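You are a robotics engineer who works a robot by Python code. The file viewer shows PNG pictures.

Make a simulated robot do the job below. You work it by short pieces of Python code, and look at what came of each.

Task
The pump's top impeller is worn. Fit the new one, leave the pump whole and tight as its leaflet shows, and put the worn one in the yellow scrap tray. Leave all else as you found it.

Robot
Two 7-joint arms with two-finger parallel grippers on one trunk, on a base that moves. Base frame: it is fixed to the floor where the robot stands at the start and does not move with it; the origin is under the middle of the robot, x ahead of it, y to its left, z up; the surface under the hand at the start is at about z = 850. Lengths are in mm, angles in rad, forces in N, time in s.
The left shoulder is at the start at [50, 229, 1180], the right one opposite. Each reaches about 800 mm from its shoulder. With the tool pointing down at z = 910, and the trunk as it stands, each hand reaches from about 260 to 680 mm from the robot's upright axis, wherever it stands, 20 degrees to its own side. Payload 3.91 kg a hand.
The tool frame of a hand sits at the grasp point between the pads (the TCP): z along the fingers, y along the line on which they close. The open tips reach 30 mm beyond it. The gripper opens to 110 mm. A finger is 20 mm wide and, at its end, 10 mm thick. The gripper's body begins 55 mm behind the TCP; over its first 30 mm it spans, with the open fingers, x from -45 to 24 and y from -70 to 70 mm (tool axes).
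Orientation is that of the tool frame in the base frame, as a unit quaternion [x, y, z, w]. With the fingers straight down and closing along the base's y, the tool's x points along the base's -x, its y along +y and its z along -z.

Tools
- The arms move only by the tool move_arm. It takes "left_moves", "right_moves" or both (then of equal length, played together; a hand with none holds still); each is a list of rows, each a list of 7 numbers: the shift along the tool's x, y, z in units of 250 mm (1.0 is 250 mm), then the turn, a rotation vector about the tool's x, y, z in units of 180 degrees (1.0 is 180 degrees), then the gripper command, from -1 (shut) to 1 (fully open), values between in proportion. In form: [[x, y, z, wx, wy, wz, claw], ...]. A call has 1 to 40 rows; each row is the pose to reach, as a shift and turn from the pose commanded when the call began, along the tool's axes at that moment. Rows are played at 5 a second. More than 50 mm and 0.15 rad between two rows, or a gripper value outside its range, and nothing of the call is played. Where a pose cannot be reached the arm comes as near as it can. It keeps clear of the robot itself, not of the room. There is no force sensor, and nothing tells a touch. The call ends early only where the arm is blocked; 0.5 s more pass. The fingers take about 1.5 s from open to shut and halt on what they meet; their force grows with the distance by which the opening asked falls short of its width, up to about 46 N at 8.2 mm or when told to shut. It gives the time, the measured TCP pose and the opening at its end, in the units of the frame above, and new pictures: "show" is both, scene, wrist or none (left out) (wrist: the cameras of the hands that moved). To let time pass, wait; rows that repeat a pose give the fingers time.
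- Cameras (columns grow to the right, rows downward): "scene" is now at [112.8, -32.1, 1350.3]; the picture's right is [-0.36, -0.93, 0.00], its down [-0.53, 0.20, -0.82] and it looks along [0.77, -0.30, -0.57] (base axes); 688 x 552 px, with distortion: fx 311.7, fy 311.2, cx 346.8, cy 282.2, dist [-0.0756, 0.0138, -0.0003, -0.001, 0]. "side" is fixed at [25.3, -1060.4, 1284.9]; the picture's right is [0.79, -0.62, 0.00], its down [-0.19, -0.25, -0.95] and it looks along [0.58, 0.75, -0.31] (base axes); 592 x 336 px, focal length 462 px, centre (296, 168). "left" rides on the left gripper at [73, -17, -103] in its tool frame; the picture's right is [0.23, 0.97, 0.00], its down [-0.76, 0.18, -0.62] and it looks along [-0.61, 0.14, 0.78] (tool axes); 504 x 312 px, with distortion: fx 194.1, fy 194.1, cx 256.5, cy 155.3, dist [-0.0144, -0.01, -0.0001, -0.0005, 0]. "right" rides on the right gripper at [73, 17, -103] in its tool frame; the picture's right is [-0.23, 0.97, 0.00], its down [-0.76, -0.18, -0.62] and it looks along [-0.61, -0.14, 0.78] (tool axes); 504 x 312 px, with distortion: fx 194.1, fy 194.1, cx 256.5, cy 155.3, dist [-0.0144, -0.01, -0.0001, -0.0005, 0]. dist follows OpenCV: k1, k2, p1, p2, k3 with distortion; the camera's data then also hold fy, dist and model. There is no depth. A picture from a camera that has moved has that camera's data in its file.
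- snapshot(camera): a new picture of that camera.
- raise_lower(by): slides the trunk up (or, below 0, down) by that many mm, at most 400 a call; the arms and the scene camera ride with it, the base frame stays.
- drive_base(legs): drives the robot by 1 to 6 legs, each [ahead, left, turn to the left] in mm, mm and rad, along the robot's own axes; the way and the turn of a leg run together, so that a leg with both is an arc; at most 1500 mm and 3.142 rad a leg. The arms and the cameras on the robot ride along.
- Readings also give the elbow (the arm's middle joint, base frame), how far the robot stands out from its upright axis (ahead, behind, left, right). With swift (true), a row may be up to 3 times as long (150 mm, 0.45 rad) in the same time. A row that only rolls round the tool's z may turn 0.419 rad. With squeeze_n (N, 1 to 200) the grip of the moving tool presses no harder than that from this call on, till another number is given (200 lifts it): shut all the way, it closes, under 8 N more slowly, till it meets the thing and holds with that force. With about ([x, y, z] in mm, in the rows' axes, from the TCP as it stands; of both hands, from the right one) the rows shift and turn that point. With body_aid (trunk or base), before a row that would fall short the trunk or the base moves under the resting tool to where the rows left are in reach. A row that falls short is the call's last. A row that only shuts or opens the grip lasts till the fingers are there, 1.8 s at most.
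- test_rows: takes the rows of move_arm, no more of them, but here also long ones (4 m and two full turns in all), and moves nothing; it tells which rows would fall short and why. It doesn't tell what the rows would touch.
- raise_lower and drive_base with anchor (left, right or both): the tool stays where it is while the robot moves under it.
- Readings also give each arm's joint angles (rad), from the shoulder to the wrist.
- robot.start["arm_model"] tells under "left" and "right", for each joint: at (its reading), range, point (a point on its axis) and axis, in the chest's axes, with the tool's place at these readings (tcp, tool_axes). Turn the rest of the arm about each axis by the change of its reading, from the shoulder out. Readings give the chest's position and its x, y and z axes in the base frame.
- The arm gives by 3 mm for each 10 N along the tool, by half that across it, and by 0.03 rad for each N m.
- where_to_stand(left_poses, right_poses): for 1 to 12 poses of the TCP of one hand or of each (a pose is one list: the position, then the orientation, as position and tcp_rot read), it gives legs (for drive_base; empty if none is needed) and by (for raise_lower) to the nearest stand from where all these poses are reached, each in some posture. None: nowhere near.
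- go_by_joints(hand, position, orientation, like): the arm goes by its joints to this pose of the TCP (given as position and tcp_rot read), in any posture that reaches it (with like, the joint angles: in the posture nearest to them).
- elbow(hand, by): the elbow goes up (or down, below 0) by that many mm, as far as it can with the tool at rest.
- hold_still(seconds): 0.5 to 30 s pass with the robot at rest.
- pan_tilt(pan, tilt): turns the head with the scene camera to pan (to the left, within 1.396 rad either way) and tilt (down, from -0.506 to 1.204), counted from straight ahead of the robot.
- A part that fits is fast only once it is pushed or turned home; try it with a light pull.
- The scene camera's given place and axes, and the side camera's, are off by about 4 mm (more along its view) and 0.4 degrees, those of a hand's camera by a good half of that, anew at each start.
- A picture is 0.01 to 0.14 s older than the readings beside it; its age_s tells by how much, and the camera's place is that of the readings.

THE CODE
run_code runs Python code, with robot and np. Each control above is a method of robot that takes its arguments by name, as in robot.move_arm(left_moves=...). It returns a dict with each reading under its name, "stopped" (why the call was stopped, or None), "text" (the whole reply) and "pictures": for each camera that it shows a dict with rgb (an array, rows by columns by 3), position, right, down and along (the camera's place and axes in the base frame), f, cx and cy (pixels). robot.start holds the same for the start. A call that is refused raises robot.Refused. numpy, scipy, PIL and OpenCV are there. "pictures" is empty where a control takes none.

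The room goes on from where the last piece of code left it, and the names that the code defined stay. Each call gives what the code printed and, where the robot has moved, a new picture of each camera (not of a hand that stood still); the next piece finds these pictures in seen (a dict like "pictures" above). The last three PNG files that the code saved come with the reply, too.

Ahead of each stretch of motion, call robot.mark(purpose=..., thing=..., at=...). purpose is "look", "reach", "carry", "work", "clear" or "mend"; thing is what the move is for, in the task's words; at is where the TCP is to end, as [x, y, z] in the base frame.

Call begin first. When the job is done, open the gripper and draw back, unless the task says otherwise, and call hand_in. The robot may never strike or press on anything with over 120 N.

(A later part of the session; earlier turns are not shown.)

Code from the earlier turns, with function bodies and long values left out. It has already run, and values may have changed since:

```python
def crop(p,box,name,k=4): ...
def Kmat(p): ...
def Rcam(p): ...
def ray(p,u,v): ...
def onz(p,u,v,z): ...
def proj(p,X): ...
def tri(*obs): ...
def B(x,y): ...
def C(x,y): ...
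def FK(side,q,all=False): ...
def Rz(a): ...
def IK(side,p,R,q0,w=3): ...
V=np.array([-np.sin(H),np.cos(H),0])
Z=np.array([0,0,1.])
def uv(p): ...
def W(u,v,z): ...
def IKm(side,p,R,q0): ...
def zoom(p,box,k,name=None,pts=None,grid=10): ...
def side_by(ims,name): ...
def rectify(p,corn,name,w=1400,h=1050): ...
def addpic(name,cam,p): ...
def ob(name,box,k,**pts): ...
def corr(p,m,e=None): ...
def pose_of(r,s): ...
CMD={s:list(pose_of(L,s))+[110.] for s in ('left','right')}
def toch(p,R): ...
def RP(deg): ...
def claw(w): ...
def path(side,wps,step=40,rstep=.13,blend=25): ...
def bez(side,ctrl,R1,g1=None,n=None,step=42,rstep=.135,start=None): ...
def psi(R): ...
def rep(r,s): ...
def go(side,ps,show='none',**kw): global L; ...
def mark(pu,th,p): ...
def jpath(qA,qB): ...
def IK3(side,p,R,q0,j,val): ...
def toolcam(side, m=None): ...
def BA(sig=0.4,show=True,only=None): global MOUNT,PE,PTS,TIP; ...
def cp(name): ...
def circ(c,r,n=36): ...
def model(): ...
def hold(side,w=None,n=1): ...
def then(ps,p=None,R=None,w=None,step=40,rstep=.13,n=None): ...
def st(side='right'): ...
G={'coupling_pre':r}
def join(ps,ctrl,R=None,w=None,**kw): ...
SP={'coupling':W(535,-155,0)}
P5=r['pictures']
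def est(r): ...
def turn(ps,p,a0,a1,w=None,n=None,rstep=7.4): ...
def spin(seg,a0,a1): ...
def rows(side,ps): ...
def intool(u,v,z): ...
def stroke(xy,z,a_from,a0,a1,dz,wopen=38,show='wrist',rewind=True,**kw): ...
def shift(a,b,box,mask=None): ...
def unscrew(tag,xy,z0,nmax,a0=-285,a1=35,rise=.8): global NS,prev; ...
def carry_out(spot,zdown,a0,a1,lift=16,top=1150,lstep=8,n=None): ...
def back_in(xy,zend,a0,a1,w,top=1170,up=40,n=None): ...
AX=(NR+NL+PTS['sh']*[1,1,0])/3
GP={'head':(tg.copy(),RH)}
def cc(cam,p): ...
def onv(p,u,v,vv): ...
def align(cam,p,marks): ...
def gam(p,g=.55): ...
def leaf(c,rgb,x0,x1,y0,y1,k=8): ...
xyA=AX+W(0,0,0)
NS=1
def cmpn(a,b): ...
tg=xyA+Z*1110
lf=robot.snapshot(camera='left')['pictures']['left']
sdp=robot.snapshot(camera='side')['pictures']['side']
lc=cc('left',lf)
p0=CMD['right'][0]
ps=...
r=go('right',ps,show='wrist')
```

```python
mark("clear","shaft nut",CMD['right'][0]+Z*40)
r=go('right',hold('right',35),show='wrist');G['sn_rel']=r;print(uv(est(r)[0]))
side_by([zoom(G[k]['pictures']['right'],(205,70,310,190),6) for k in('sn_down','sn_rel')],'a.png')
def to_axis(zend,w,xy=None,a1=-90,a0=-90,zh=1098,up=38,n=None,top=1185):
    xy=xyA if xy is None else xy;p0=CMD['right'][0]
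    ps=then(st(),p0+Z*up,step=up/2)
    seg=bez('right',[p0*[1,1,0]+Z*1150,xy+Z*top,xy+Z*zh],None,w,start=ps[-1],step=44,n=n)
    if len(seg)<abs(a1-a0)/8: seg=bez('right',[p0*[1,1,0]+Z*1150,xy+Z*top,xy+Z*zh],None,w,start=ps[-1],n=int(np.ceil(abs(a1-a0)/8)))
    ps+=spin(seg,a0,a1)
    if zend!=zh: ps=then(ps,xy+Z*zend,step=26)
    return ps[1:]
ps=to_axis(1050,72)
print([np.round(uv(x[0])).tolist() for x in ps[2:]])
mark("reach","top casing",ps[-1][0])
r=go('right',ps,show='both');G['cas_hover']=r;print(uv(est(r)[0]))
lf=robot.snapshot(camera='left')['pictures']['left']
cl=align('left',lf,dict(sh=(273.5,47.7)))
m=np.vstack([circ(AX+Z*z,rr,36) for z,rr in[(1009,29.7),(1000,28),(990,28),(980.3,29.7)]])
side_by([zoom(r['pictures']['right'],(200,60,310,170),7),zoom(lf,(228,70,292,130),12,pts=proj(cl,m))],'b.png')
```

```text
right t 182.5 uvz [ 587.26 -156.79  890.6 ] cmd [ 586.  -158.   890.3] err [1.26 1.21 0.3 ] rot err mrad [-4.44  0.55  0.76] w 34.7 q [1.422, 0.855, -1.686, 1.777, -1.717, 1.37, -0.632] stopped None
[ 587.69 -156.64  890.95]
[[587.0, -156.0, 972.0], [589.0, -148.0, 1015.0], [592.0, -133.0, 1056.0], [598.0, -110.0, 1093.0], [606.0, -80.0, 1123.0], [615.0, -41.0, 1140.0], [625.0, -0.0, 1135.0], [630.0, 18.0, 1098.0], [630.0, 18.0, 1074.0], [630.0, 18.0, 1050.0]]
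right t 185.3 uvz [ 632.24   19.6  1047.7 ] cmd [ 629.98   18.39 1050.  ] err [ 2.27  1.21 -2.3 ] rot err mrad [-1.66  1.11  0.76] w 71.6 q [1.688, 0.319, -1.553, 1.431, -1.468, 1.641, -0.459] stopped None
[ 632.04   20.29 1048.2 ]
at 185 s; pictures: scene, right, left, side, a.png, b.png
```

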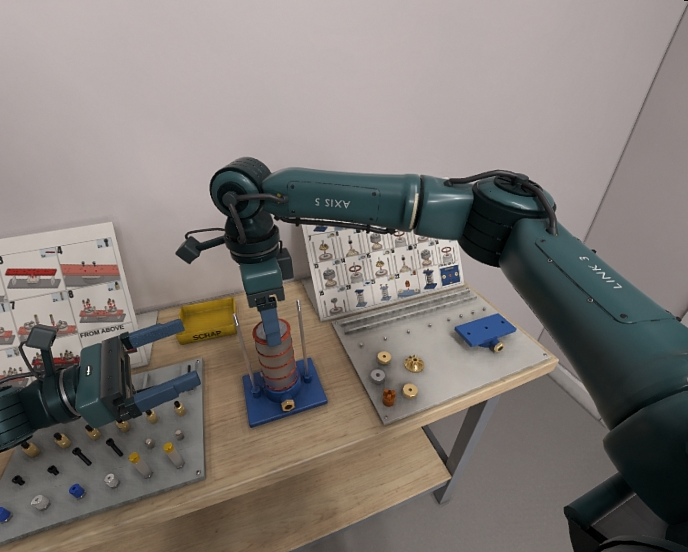

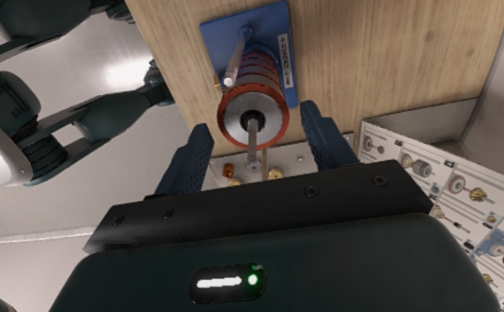

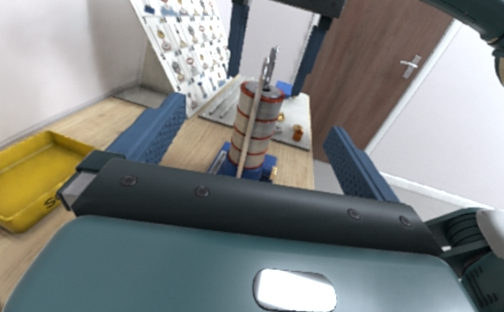

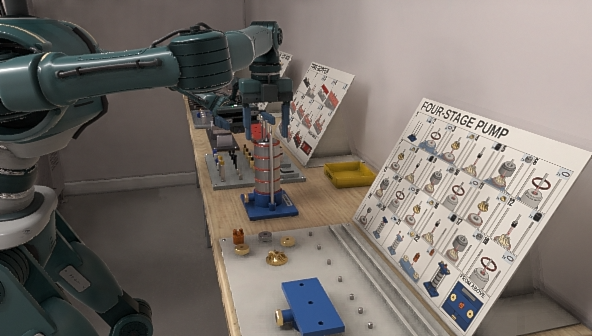

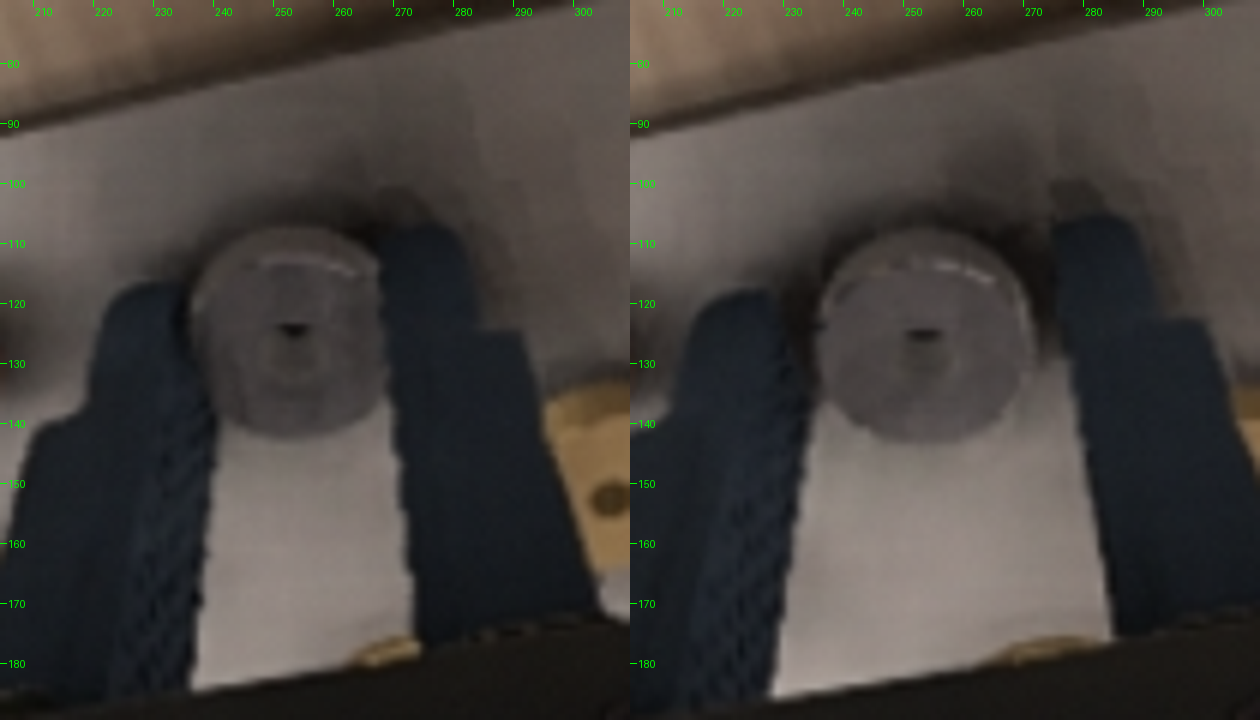

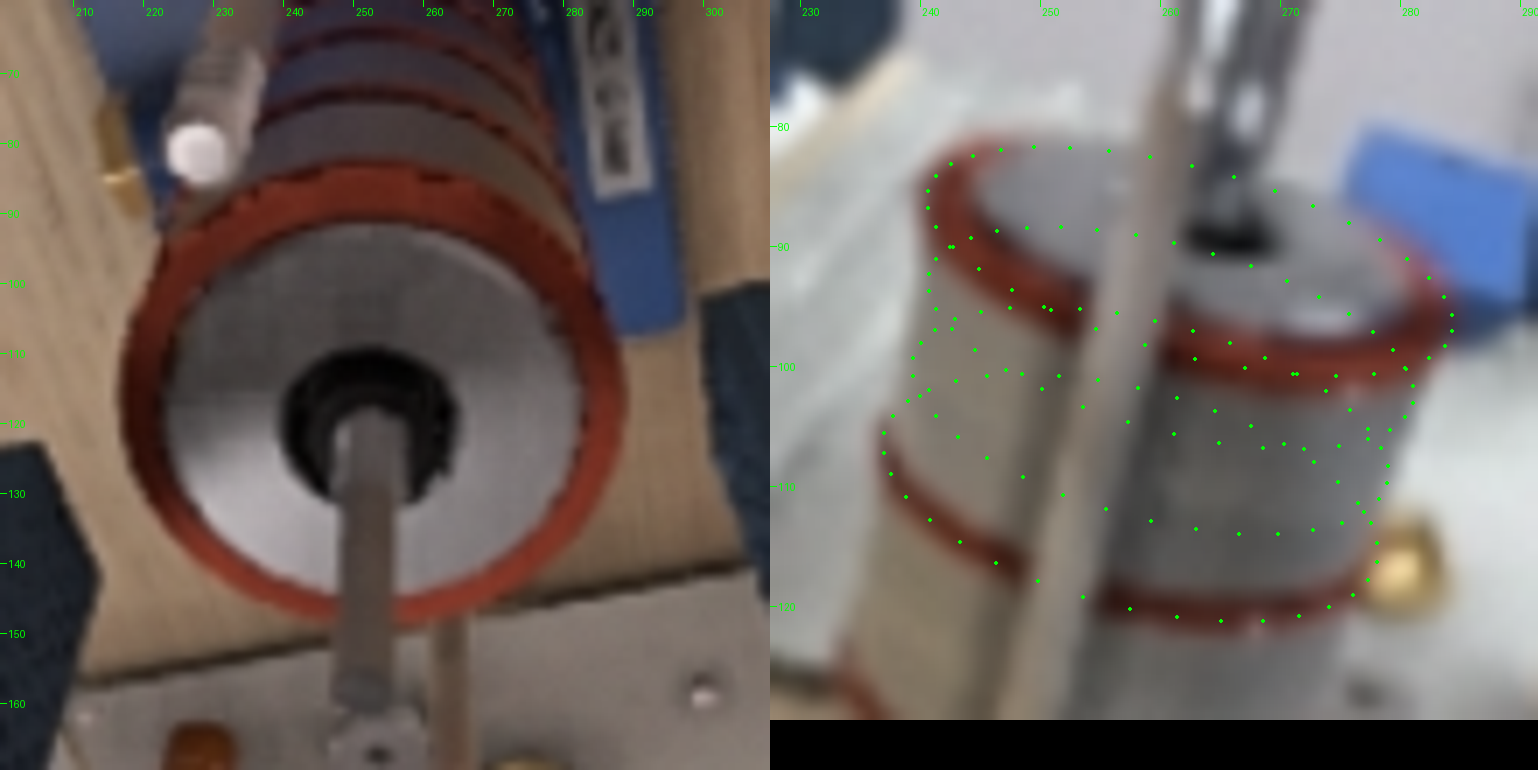

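```python
tg=xyA+W(-.5,-.3,1018.5);GP['cas']=(tg.copy(),RP(-90))
ps=then(st(),tg+Z*6,step=13);ps=then(ps,tg,w=68,step=3)
r=go('right',ps[1:],show='wrist');G['cas_pre']=r;print(uv(est(r)[0]))
r=go('right',hold('right',0),show='wrist');G['cas_grip']=r;print(uv(est(r)[0]))
lf0=robot.snapshot(camera='left')['pictures']['left']
mark("work","top casing",tg+Z*10)
r=go('right',then(st(),tg+Z*10,step=2.5)[1:],show='both');G['cas_pull']=r;print(uv(est(r)[0]))
lf=robot.snapshot(camera='left')['pictures']['left']
side_by([zoom(gam(G[k]['pictures']['right'],.7),(195,75,315,190),4) for k in('cas_pre','cas_grip','cas_pull')],'a.png')
side_by([zoom(gam(p,.8),(222,60,302,145),9) for p in(lf0,lf)],'b.png')
```

```text
right t 186.4 uvz [ 630.62   18.82 1017.5 ] cmd [ 629.48   18.09 1018.5 ] err [ 1.14  0.73 -1.  ] rot err mrad [-1.66  1.11  0.76] w 68.3 q [1.639, 0.328, -1.581, 1.45, -1.508, 1.59, -0.452] stopped None
[ 629.99   19.36 1018.24]
right t 187.4 uvz [ 630.32   19.02 1017.6 ] cmd [ 629.48   18.09 1018.5 ] err [ 0.84  0.93 -0.9 ] rot err mrad [-1.66  1.11  0.76] w 58.7 q [1.639, 0.328, -1.581, 1.452, -1.508, 1.592, -0.452] stopped None
[ 629.63   19.58 1018.29]
right t 188.5 uvz [ 630.34   18.7  1028.6 ] cmd [ 629.48   18.09 1028.5 ] err [0.87 0.61 0.1 ] rot err mrad [-1.66  1.11  0.76] w 58.7 q [1.655, 0.33, -1.569, 1.452, -1.492, 1.611, -0.452] stopped None
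[ 630.33   18.6  1029.13]
at 189 s; pictures: scene, right, side, a.png, b.png
```

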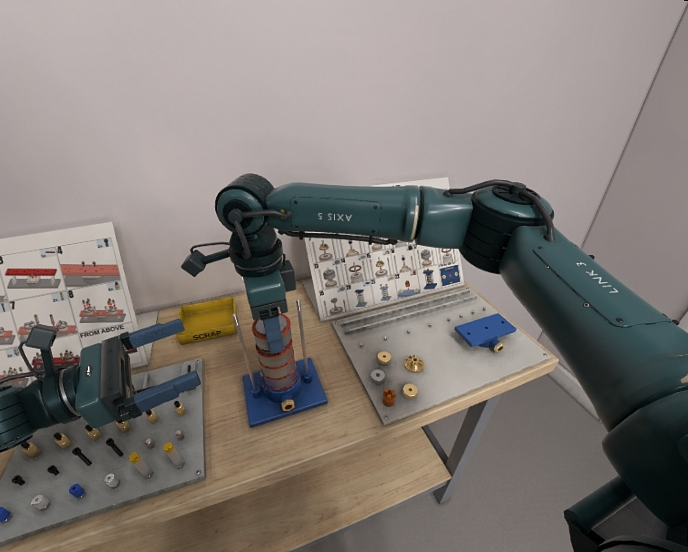

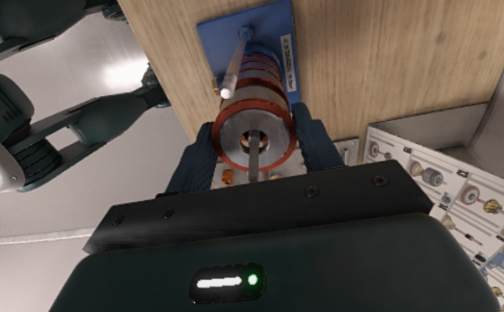

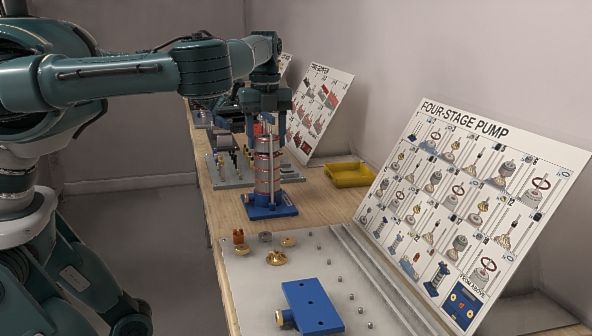

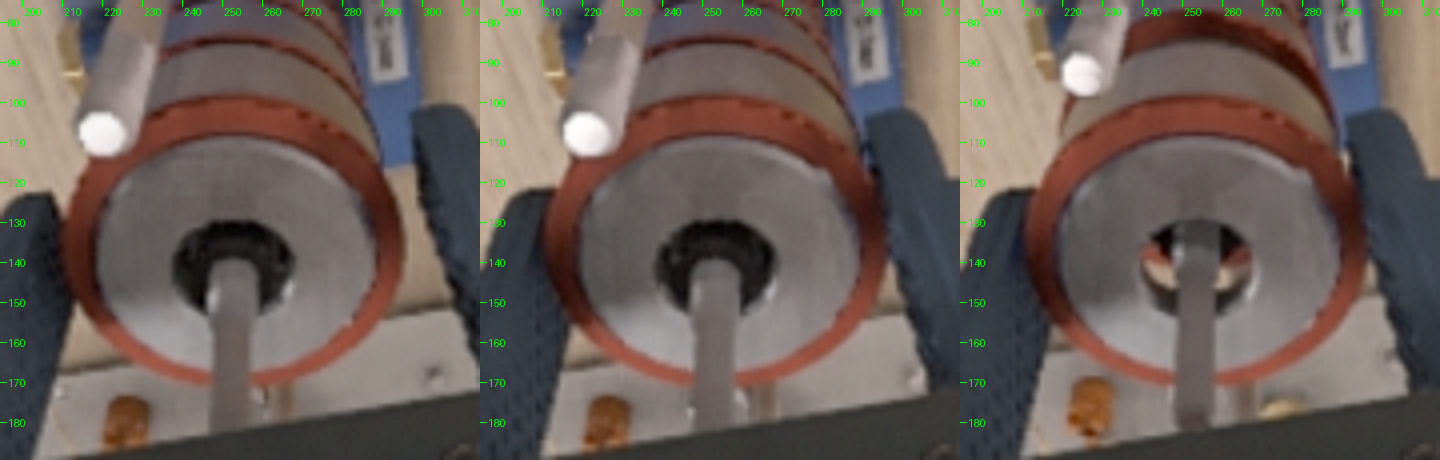

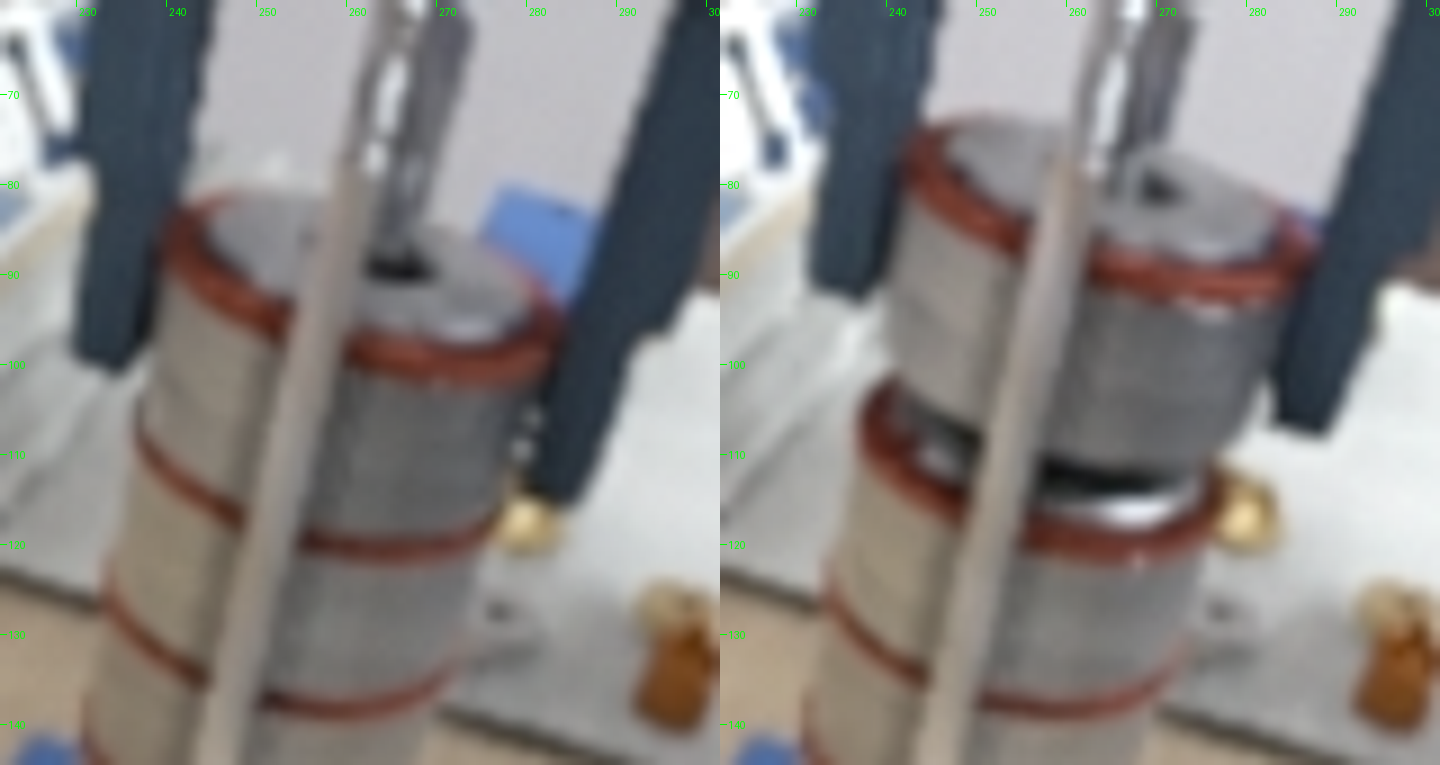

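```python
SP['cas']=W(550,-310,0);p0=GP['cas'][0]*[1,1,0]
ps=then(st(),p0+Z*1108,step=13.5)
ps=join(ps,[p0+Z*1135,p0*.5+SP['cas']*.5+Z*1150,SP['cas']+Z*1100,SP['cas']+Z*925],step=44)
for z in(904,896.5,892.7): ps=then(ps,SP['cas']+Z*z,n=1)
print([np.round(uv(x[0])).tolist() for x in ps[5:]])
mark("carry","top casing",ps[-1][0])
r=go('right',ps[1:],show='both');G['cas_down']=r;print(uv(est(r)[0]))
lf=robot.snapshot(camera='left')['pictures']['left'];sdp=robot.snapshot(camera='side')['pictures']['side']
P10={'left':lf,'scene':r['pictures']['scene'],'side':sdp}
side_by([zoom(gam(G[k]['pictures']['right'],.7),(195,75,315,190),5) for k in('cas_pull','cas_down')],'a.png')
side_by([zoom(gam(lf,.8),(228,40,292,135),9),zoom(gam(P10['scene'],.8),(245,295,305,375),11)],'b.png')
```

```text
[[629.0, 18.0, 1095.0], [629.0, 18.0, 1108.0], [621.0, -16.0, 1125.0], [611.0, -56.0, 1128.0], [602.0, -96.0, 1126.0], [592.0, -136.0, 1119.0], [583.0, -174.0, 1108.0], [574.0, -211.0, 1092.0], [566.0, -245.0, 1069.0], [559.0, -273.0, 1040.0], [554.0, -294.0, 1005.0], [551.0, -306.0, 966.0], [550.0, -310.0, 925.0], [550.0, -310.0, 904.0], [550.0, -310.0, 896.0], [550.0, -310.0, 893.0]]
right t 192.8 uvz [ 552.81 -309.62  893.5 ] cmd [ 550.  -310.   892.7] err [2.81 0.38 0.8 ] rot err mrad [-1.66  1.11  0.76] w 58.7 q [1.417, 1.253, -1.696, 1.808, -1.682, 1.321, -1.004] stopped None
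[ 552.24 -309.31  893.37]
at 193 s; pictures: scene, right, left, side, a.png, b.png
```

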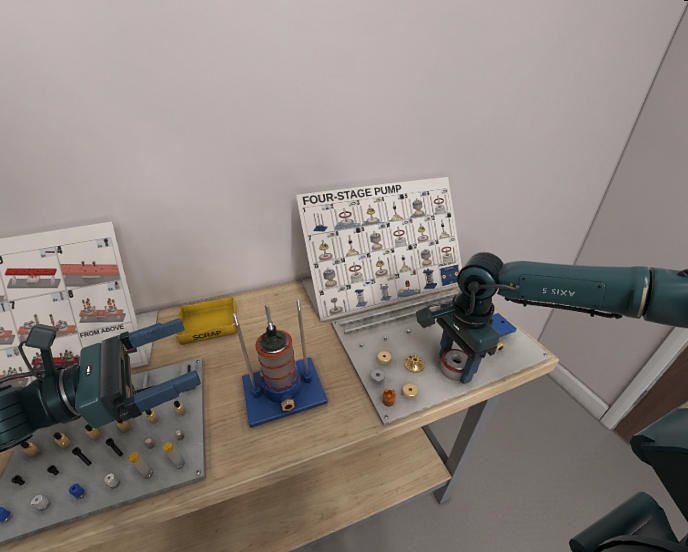

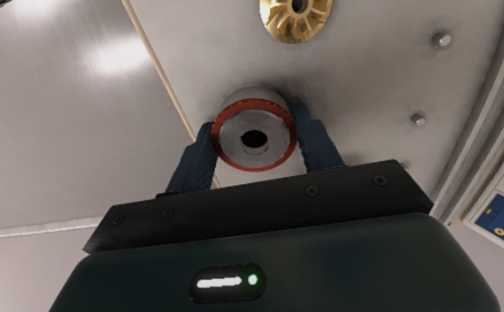

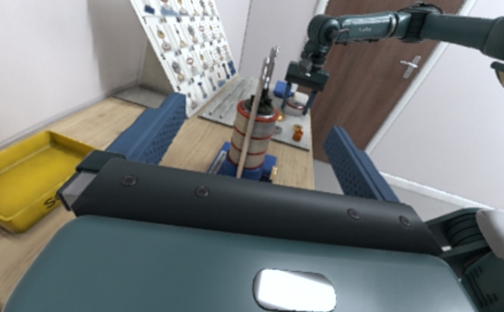

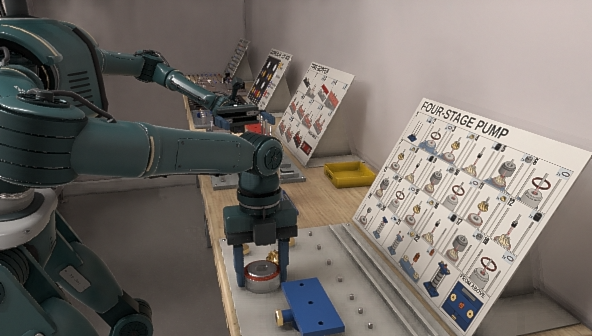

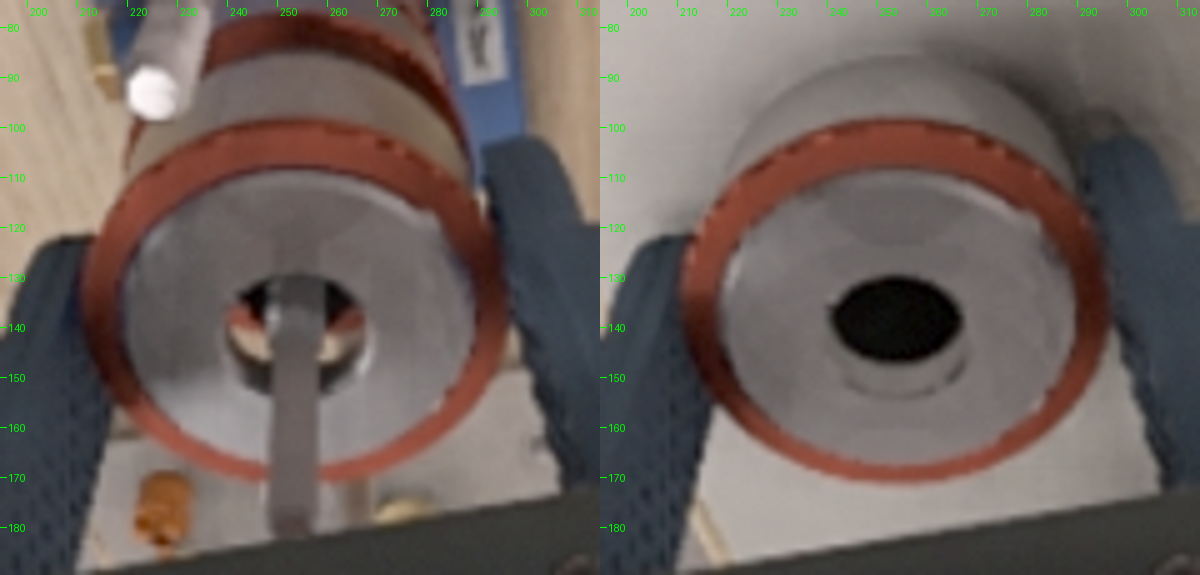

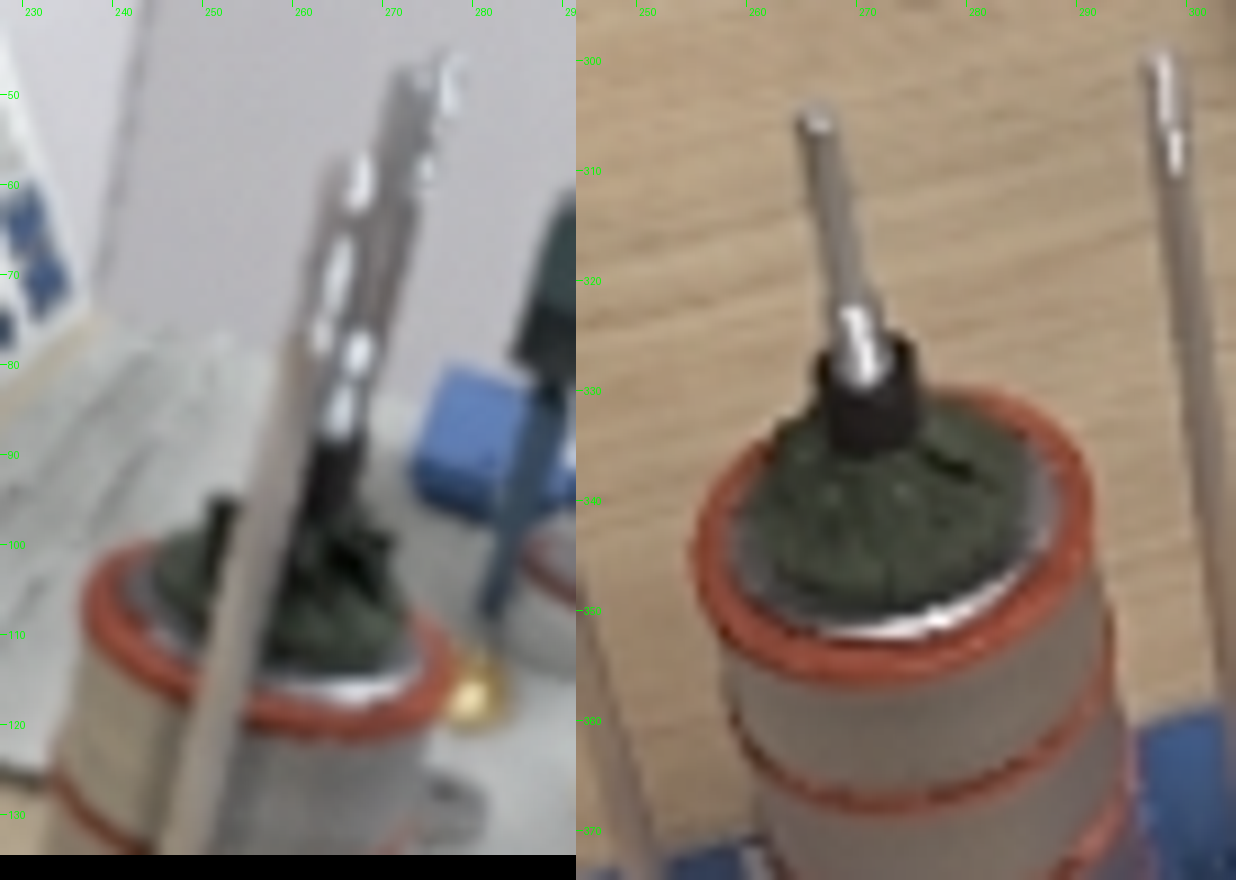

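```python
cs=align('scene',P10['scene'],dict(sh=(266.4,305.4),nR=(297.8,300.2)));cl=align('left',lf,dict(sh=(273.5,47.7)))
m=np.vstack([circ(AX+Z*z,rr,30) for z,rr in[(1013.3,7.3),(1002.5,7.3),(985.5,21),(980.3,30)]])
side_by([zoom(gam(lf,.5),(232,75,282,125),14,pts=proj(cl,m)),zoom(gam(P10['scene'],.5),(250,315,298,362),14,pts=proj(cs,m))],'b.png')
side_by([zoom(G['cas_down']['pictures']['right'],(250,0,345,55),8),zoom(G['nR_down']['pictures']['right'],(295,122,365,180),8)],'a.png')
side_by([zoom(P5['side'],(258,242,295,272),20),zoom(gam(lf,.5),(232,75,282,125),14)],'c.png')
```

```text
at 193 s; pictures: b.png, a.png, c.png
```

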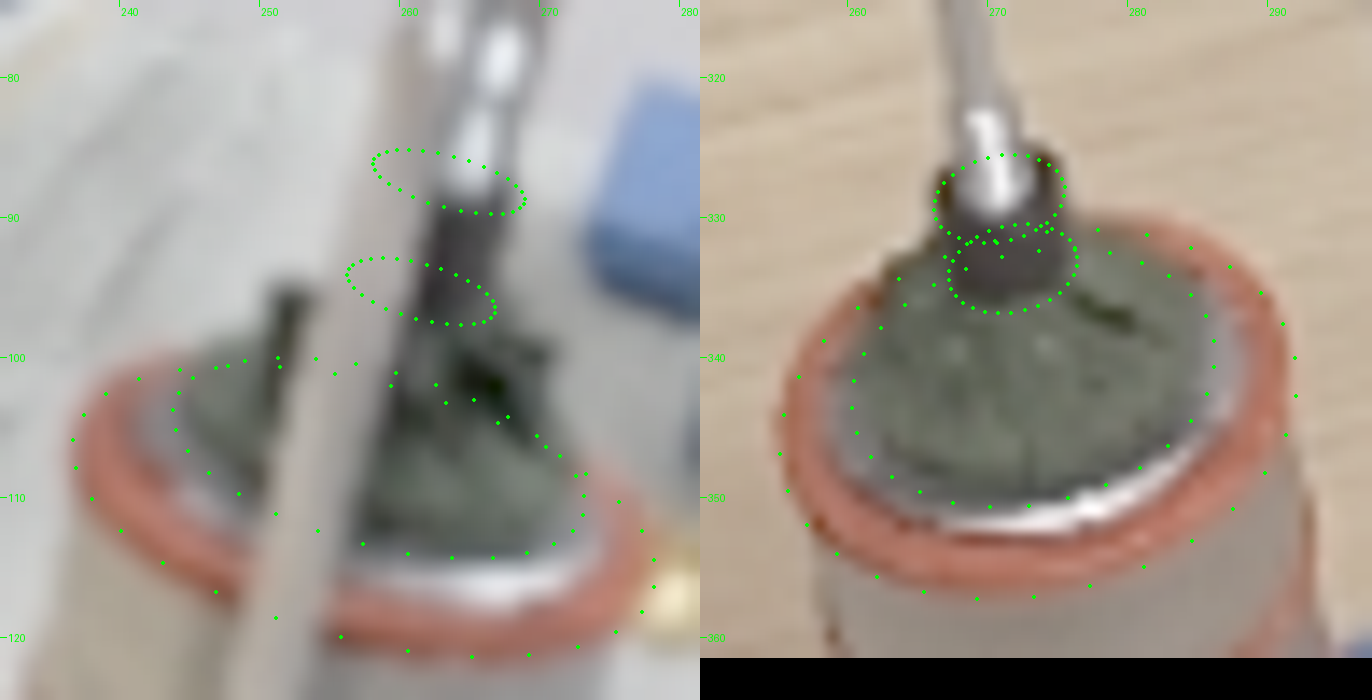

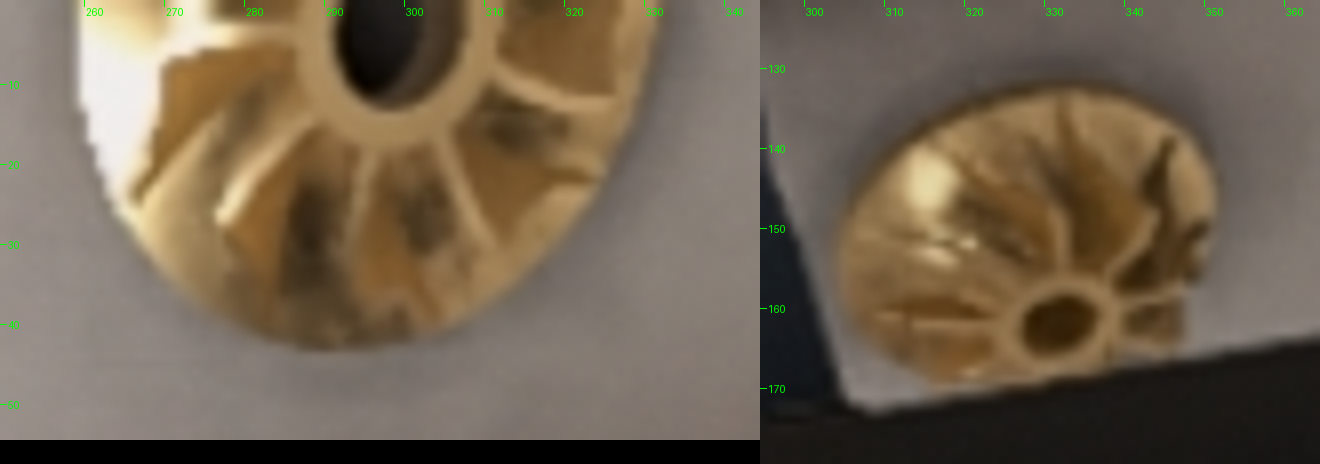

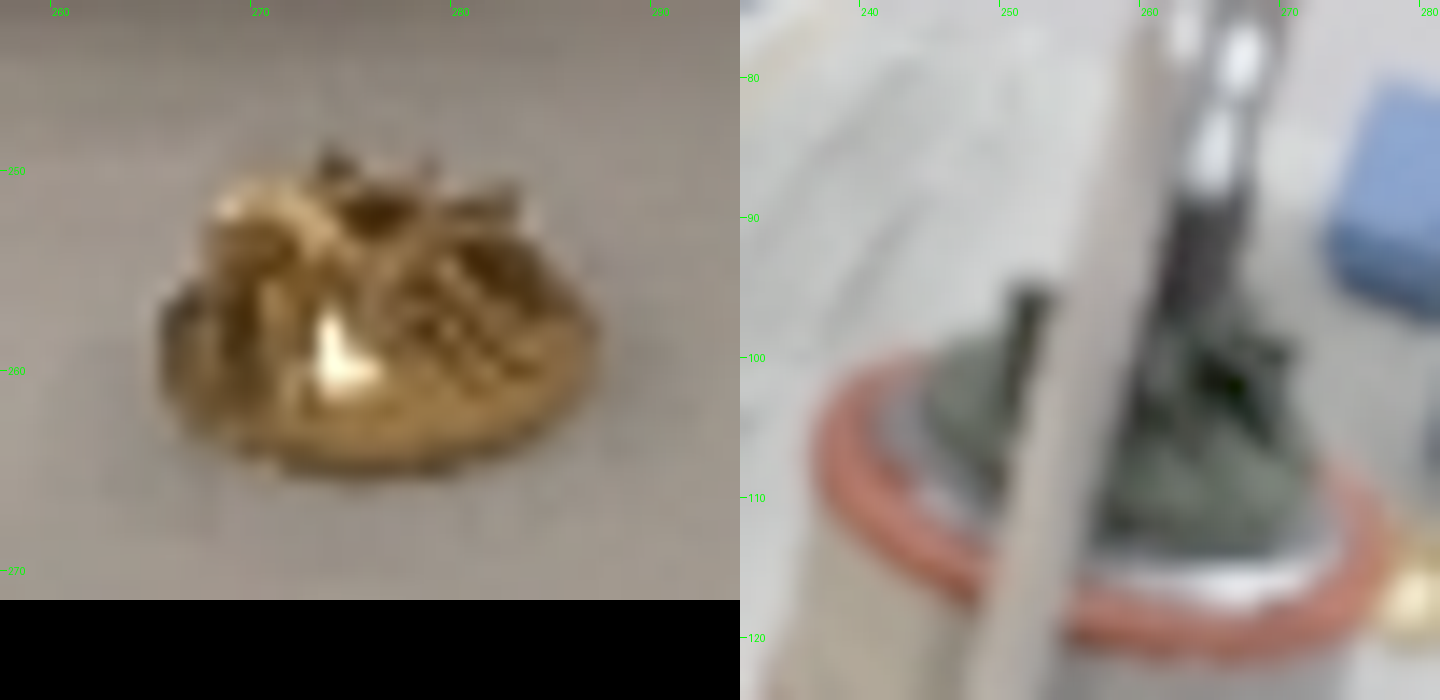

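```python
mark("clear","top casing",CMD['right'][0]+Z*45)
r=go('right',hold('right',72),show='wrist');G['cas_rel']=r;print(uv(est(r)[0]))
side_by([zoom(G[k]['pictures']['right'],(195,75,315,190),5) for k in('cas_down','cas_rel')],'a.png')
ps=to_axis(1060,28,up=40)
tg=xyA+W(-.5,-.3,1035);GP['sp']=(tg.copy(),RP(-90))
ps=then(ps,tg+Z*8,step=18);ps=then(ps,tg,step=4)
print([np.round(uv(x[0])).tolist() for x in ps[2:]])
mark("reach","spacer",tg)
r=go('right',ps,show='both');G['sp_pre']=r;print(uv(est(r)[0]))
lf=robot.snapshot(camera='left')['pictures']['left']
side_by([zoom(gam(r['pictures']['right'],.6),(205,75,305,185),7),zoom(gam(lf,.6),(232,60,292,125),12)],'b.png')
```

```text
right t 193.4 uvz [ 552.94 -309.67  893.6 ] cmd [ 550.  -310.   892.7] err [2.94 0.33 0.9 ] rot err mrad [-1.66  1.11  0.76] w 71.7 q [1.417, 1.253, -1.696, 1.808, -1.682, 1.319, -1.004] stopped None
[ 552.38 -309.36  893.46]
[[551.0, -306.0, 975.0], [554.0, -292.0, 1015.0], [560.0, -269.0, 1051.0], [567.0, -239.0, 1081.0], [576.0, -205.0, 1104.0], [585.0, -167.0, 1122.0], [594.0, -127.0, 1134.0], [604.0, -86.0, 1141.0], [615.0, -45.0, 1141.0], [624.0, -5.0, 1131.0], [630.0, 18.0, 1098.0], [630.0, 18.0, 1079.0], [630.0, 18.0, 1060.0], [629.0, 18.0, 1043.0], [629.0, 18.0, 1039.0], [629.0, 18.0, 1035.0]]
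right t 197.3 uvz [ 630.15   17.86 1034.3 ] cmd [ 629.48   18.09 1035.  ] err [ 0.67 -0.23 -0.7 ] rot err mrad [-1.11 -1.66 -0.9 ] w 27.8 q [1.689, 0.33, -1.606, 1.452, -1.461, 1.587, -0.45] stopped None
[ 629.92   18.38 1034.59]
at 197 s; pictures: scene, right, side, a.png, b.png
```

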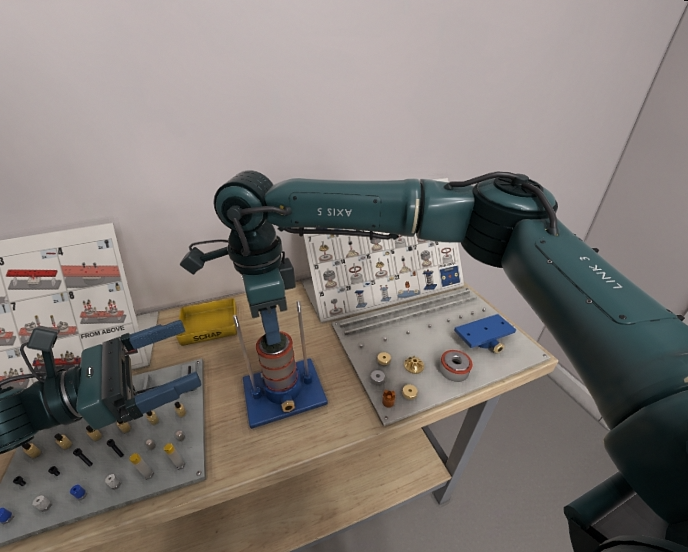

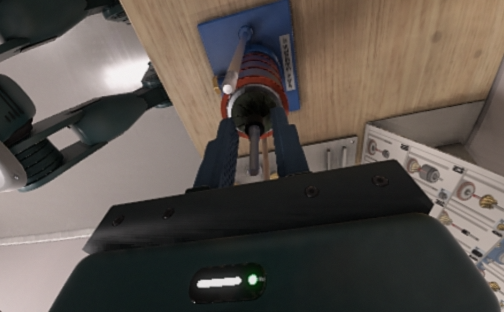

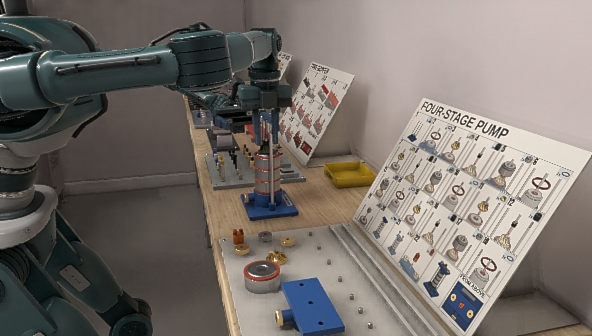

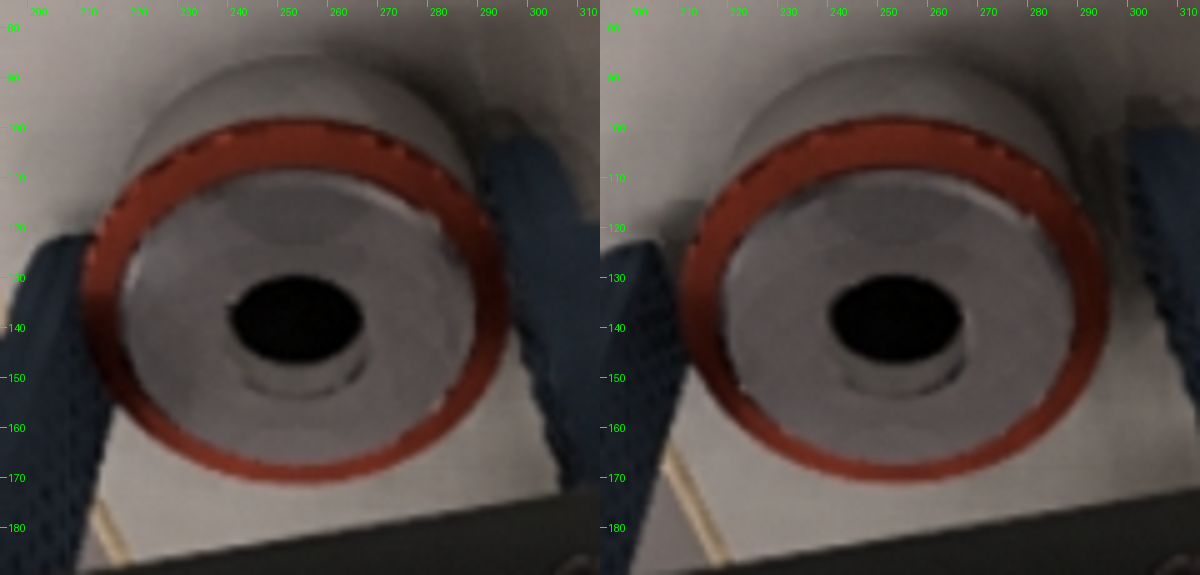

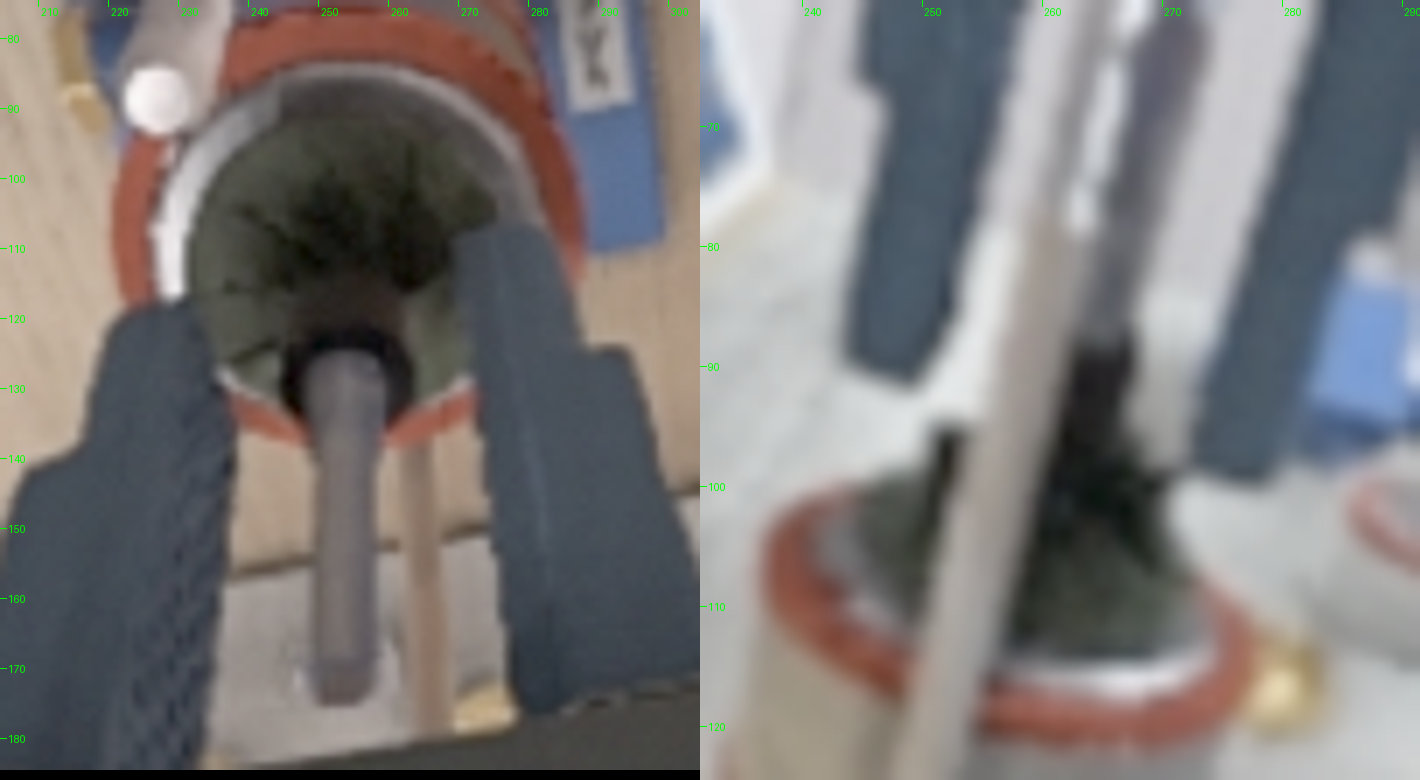

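```python
r=go('right',hold('right',0),show='wrist');G['sp_grip']=r;print(uv(est(r)[0]))
p0=CMD['right'][0]
mark("carry","spacer",p0+Z*70)
ps=then(st(),p0+Z*12,step=4);ps=then(ps,p0+Z*26,step=7);ps=then(ps,p0+Z*70,step=15)
r=go('right',ps[1:],show='both');G['sp_up']=r;print(uv(est(r)[0]))
lf=robot.snapshot(camera='left')['pictures']['left'];G['sp_up_left']=lf
side_by([zoom(gam(G[k]['pictures']['right'],.6),(215,65,295,150),8) for k in('sp_grip','sp_up')],'a.png')
side_by([zoom(gam(lf,.7),(232,10,312,125),9),zoom(gam(r['pictures']['scene'],.7),(240,275,305,365),10)],'b.png')
```

```text
right t 198.1 uvz [ 629.97   17.79 1034.2 ] cmd [ 629.48   18.09 1035.  ] err [ 0.49 -0.31 -0.8 ] rot err mrad [-1.11 -1.66 -0.9 ] w 13.9 q [1.689, 0.33, -1.606, 1.452, -1.461, 1.587, -0.45] stopped None
[ 629.78   18.33 1034.49]
right t 200.1 uvz [ 629.92   17.12 1105.2 ] cmd [ 629.48   18.09 1105.  ] err [ 0.44 -0.97  0.2 ] rot err mrad [-1.11 -1.66 -0.9 ] w 13.9 q [1.794, 0.314, -1.536, 1.396, -1.379, 1.707, -0.475] stopped None
[ 629.43   16.97 1105.05]
at 200 s; pictures: scene, right, left, side, a.png, b.png
```

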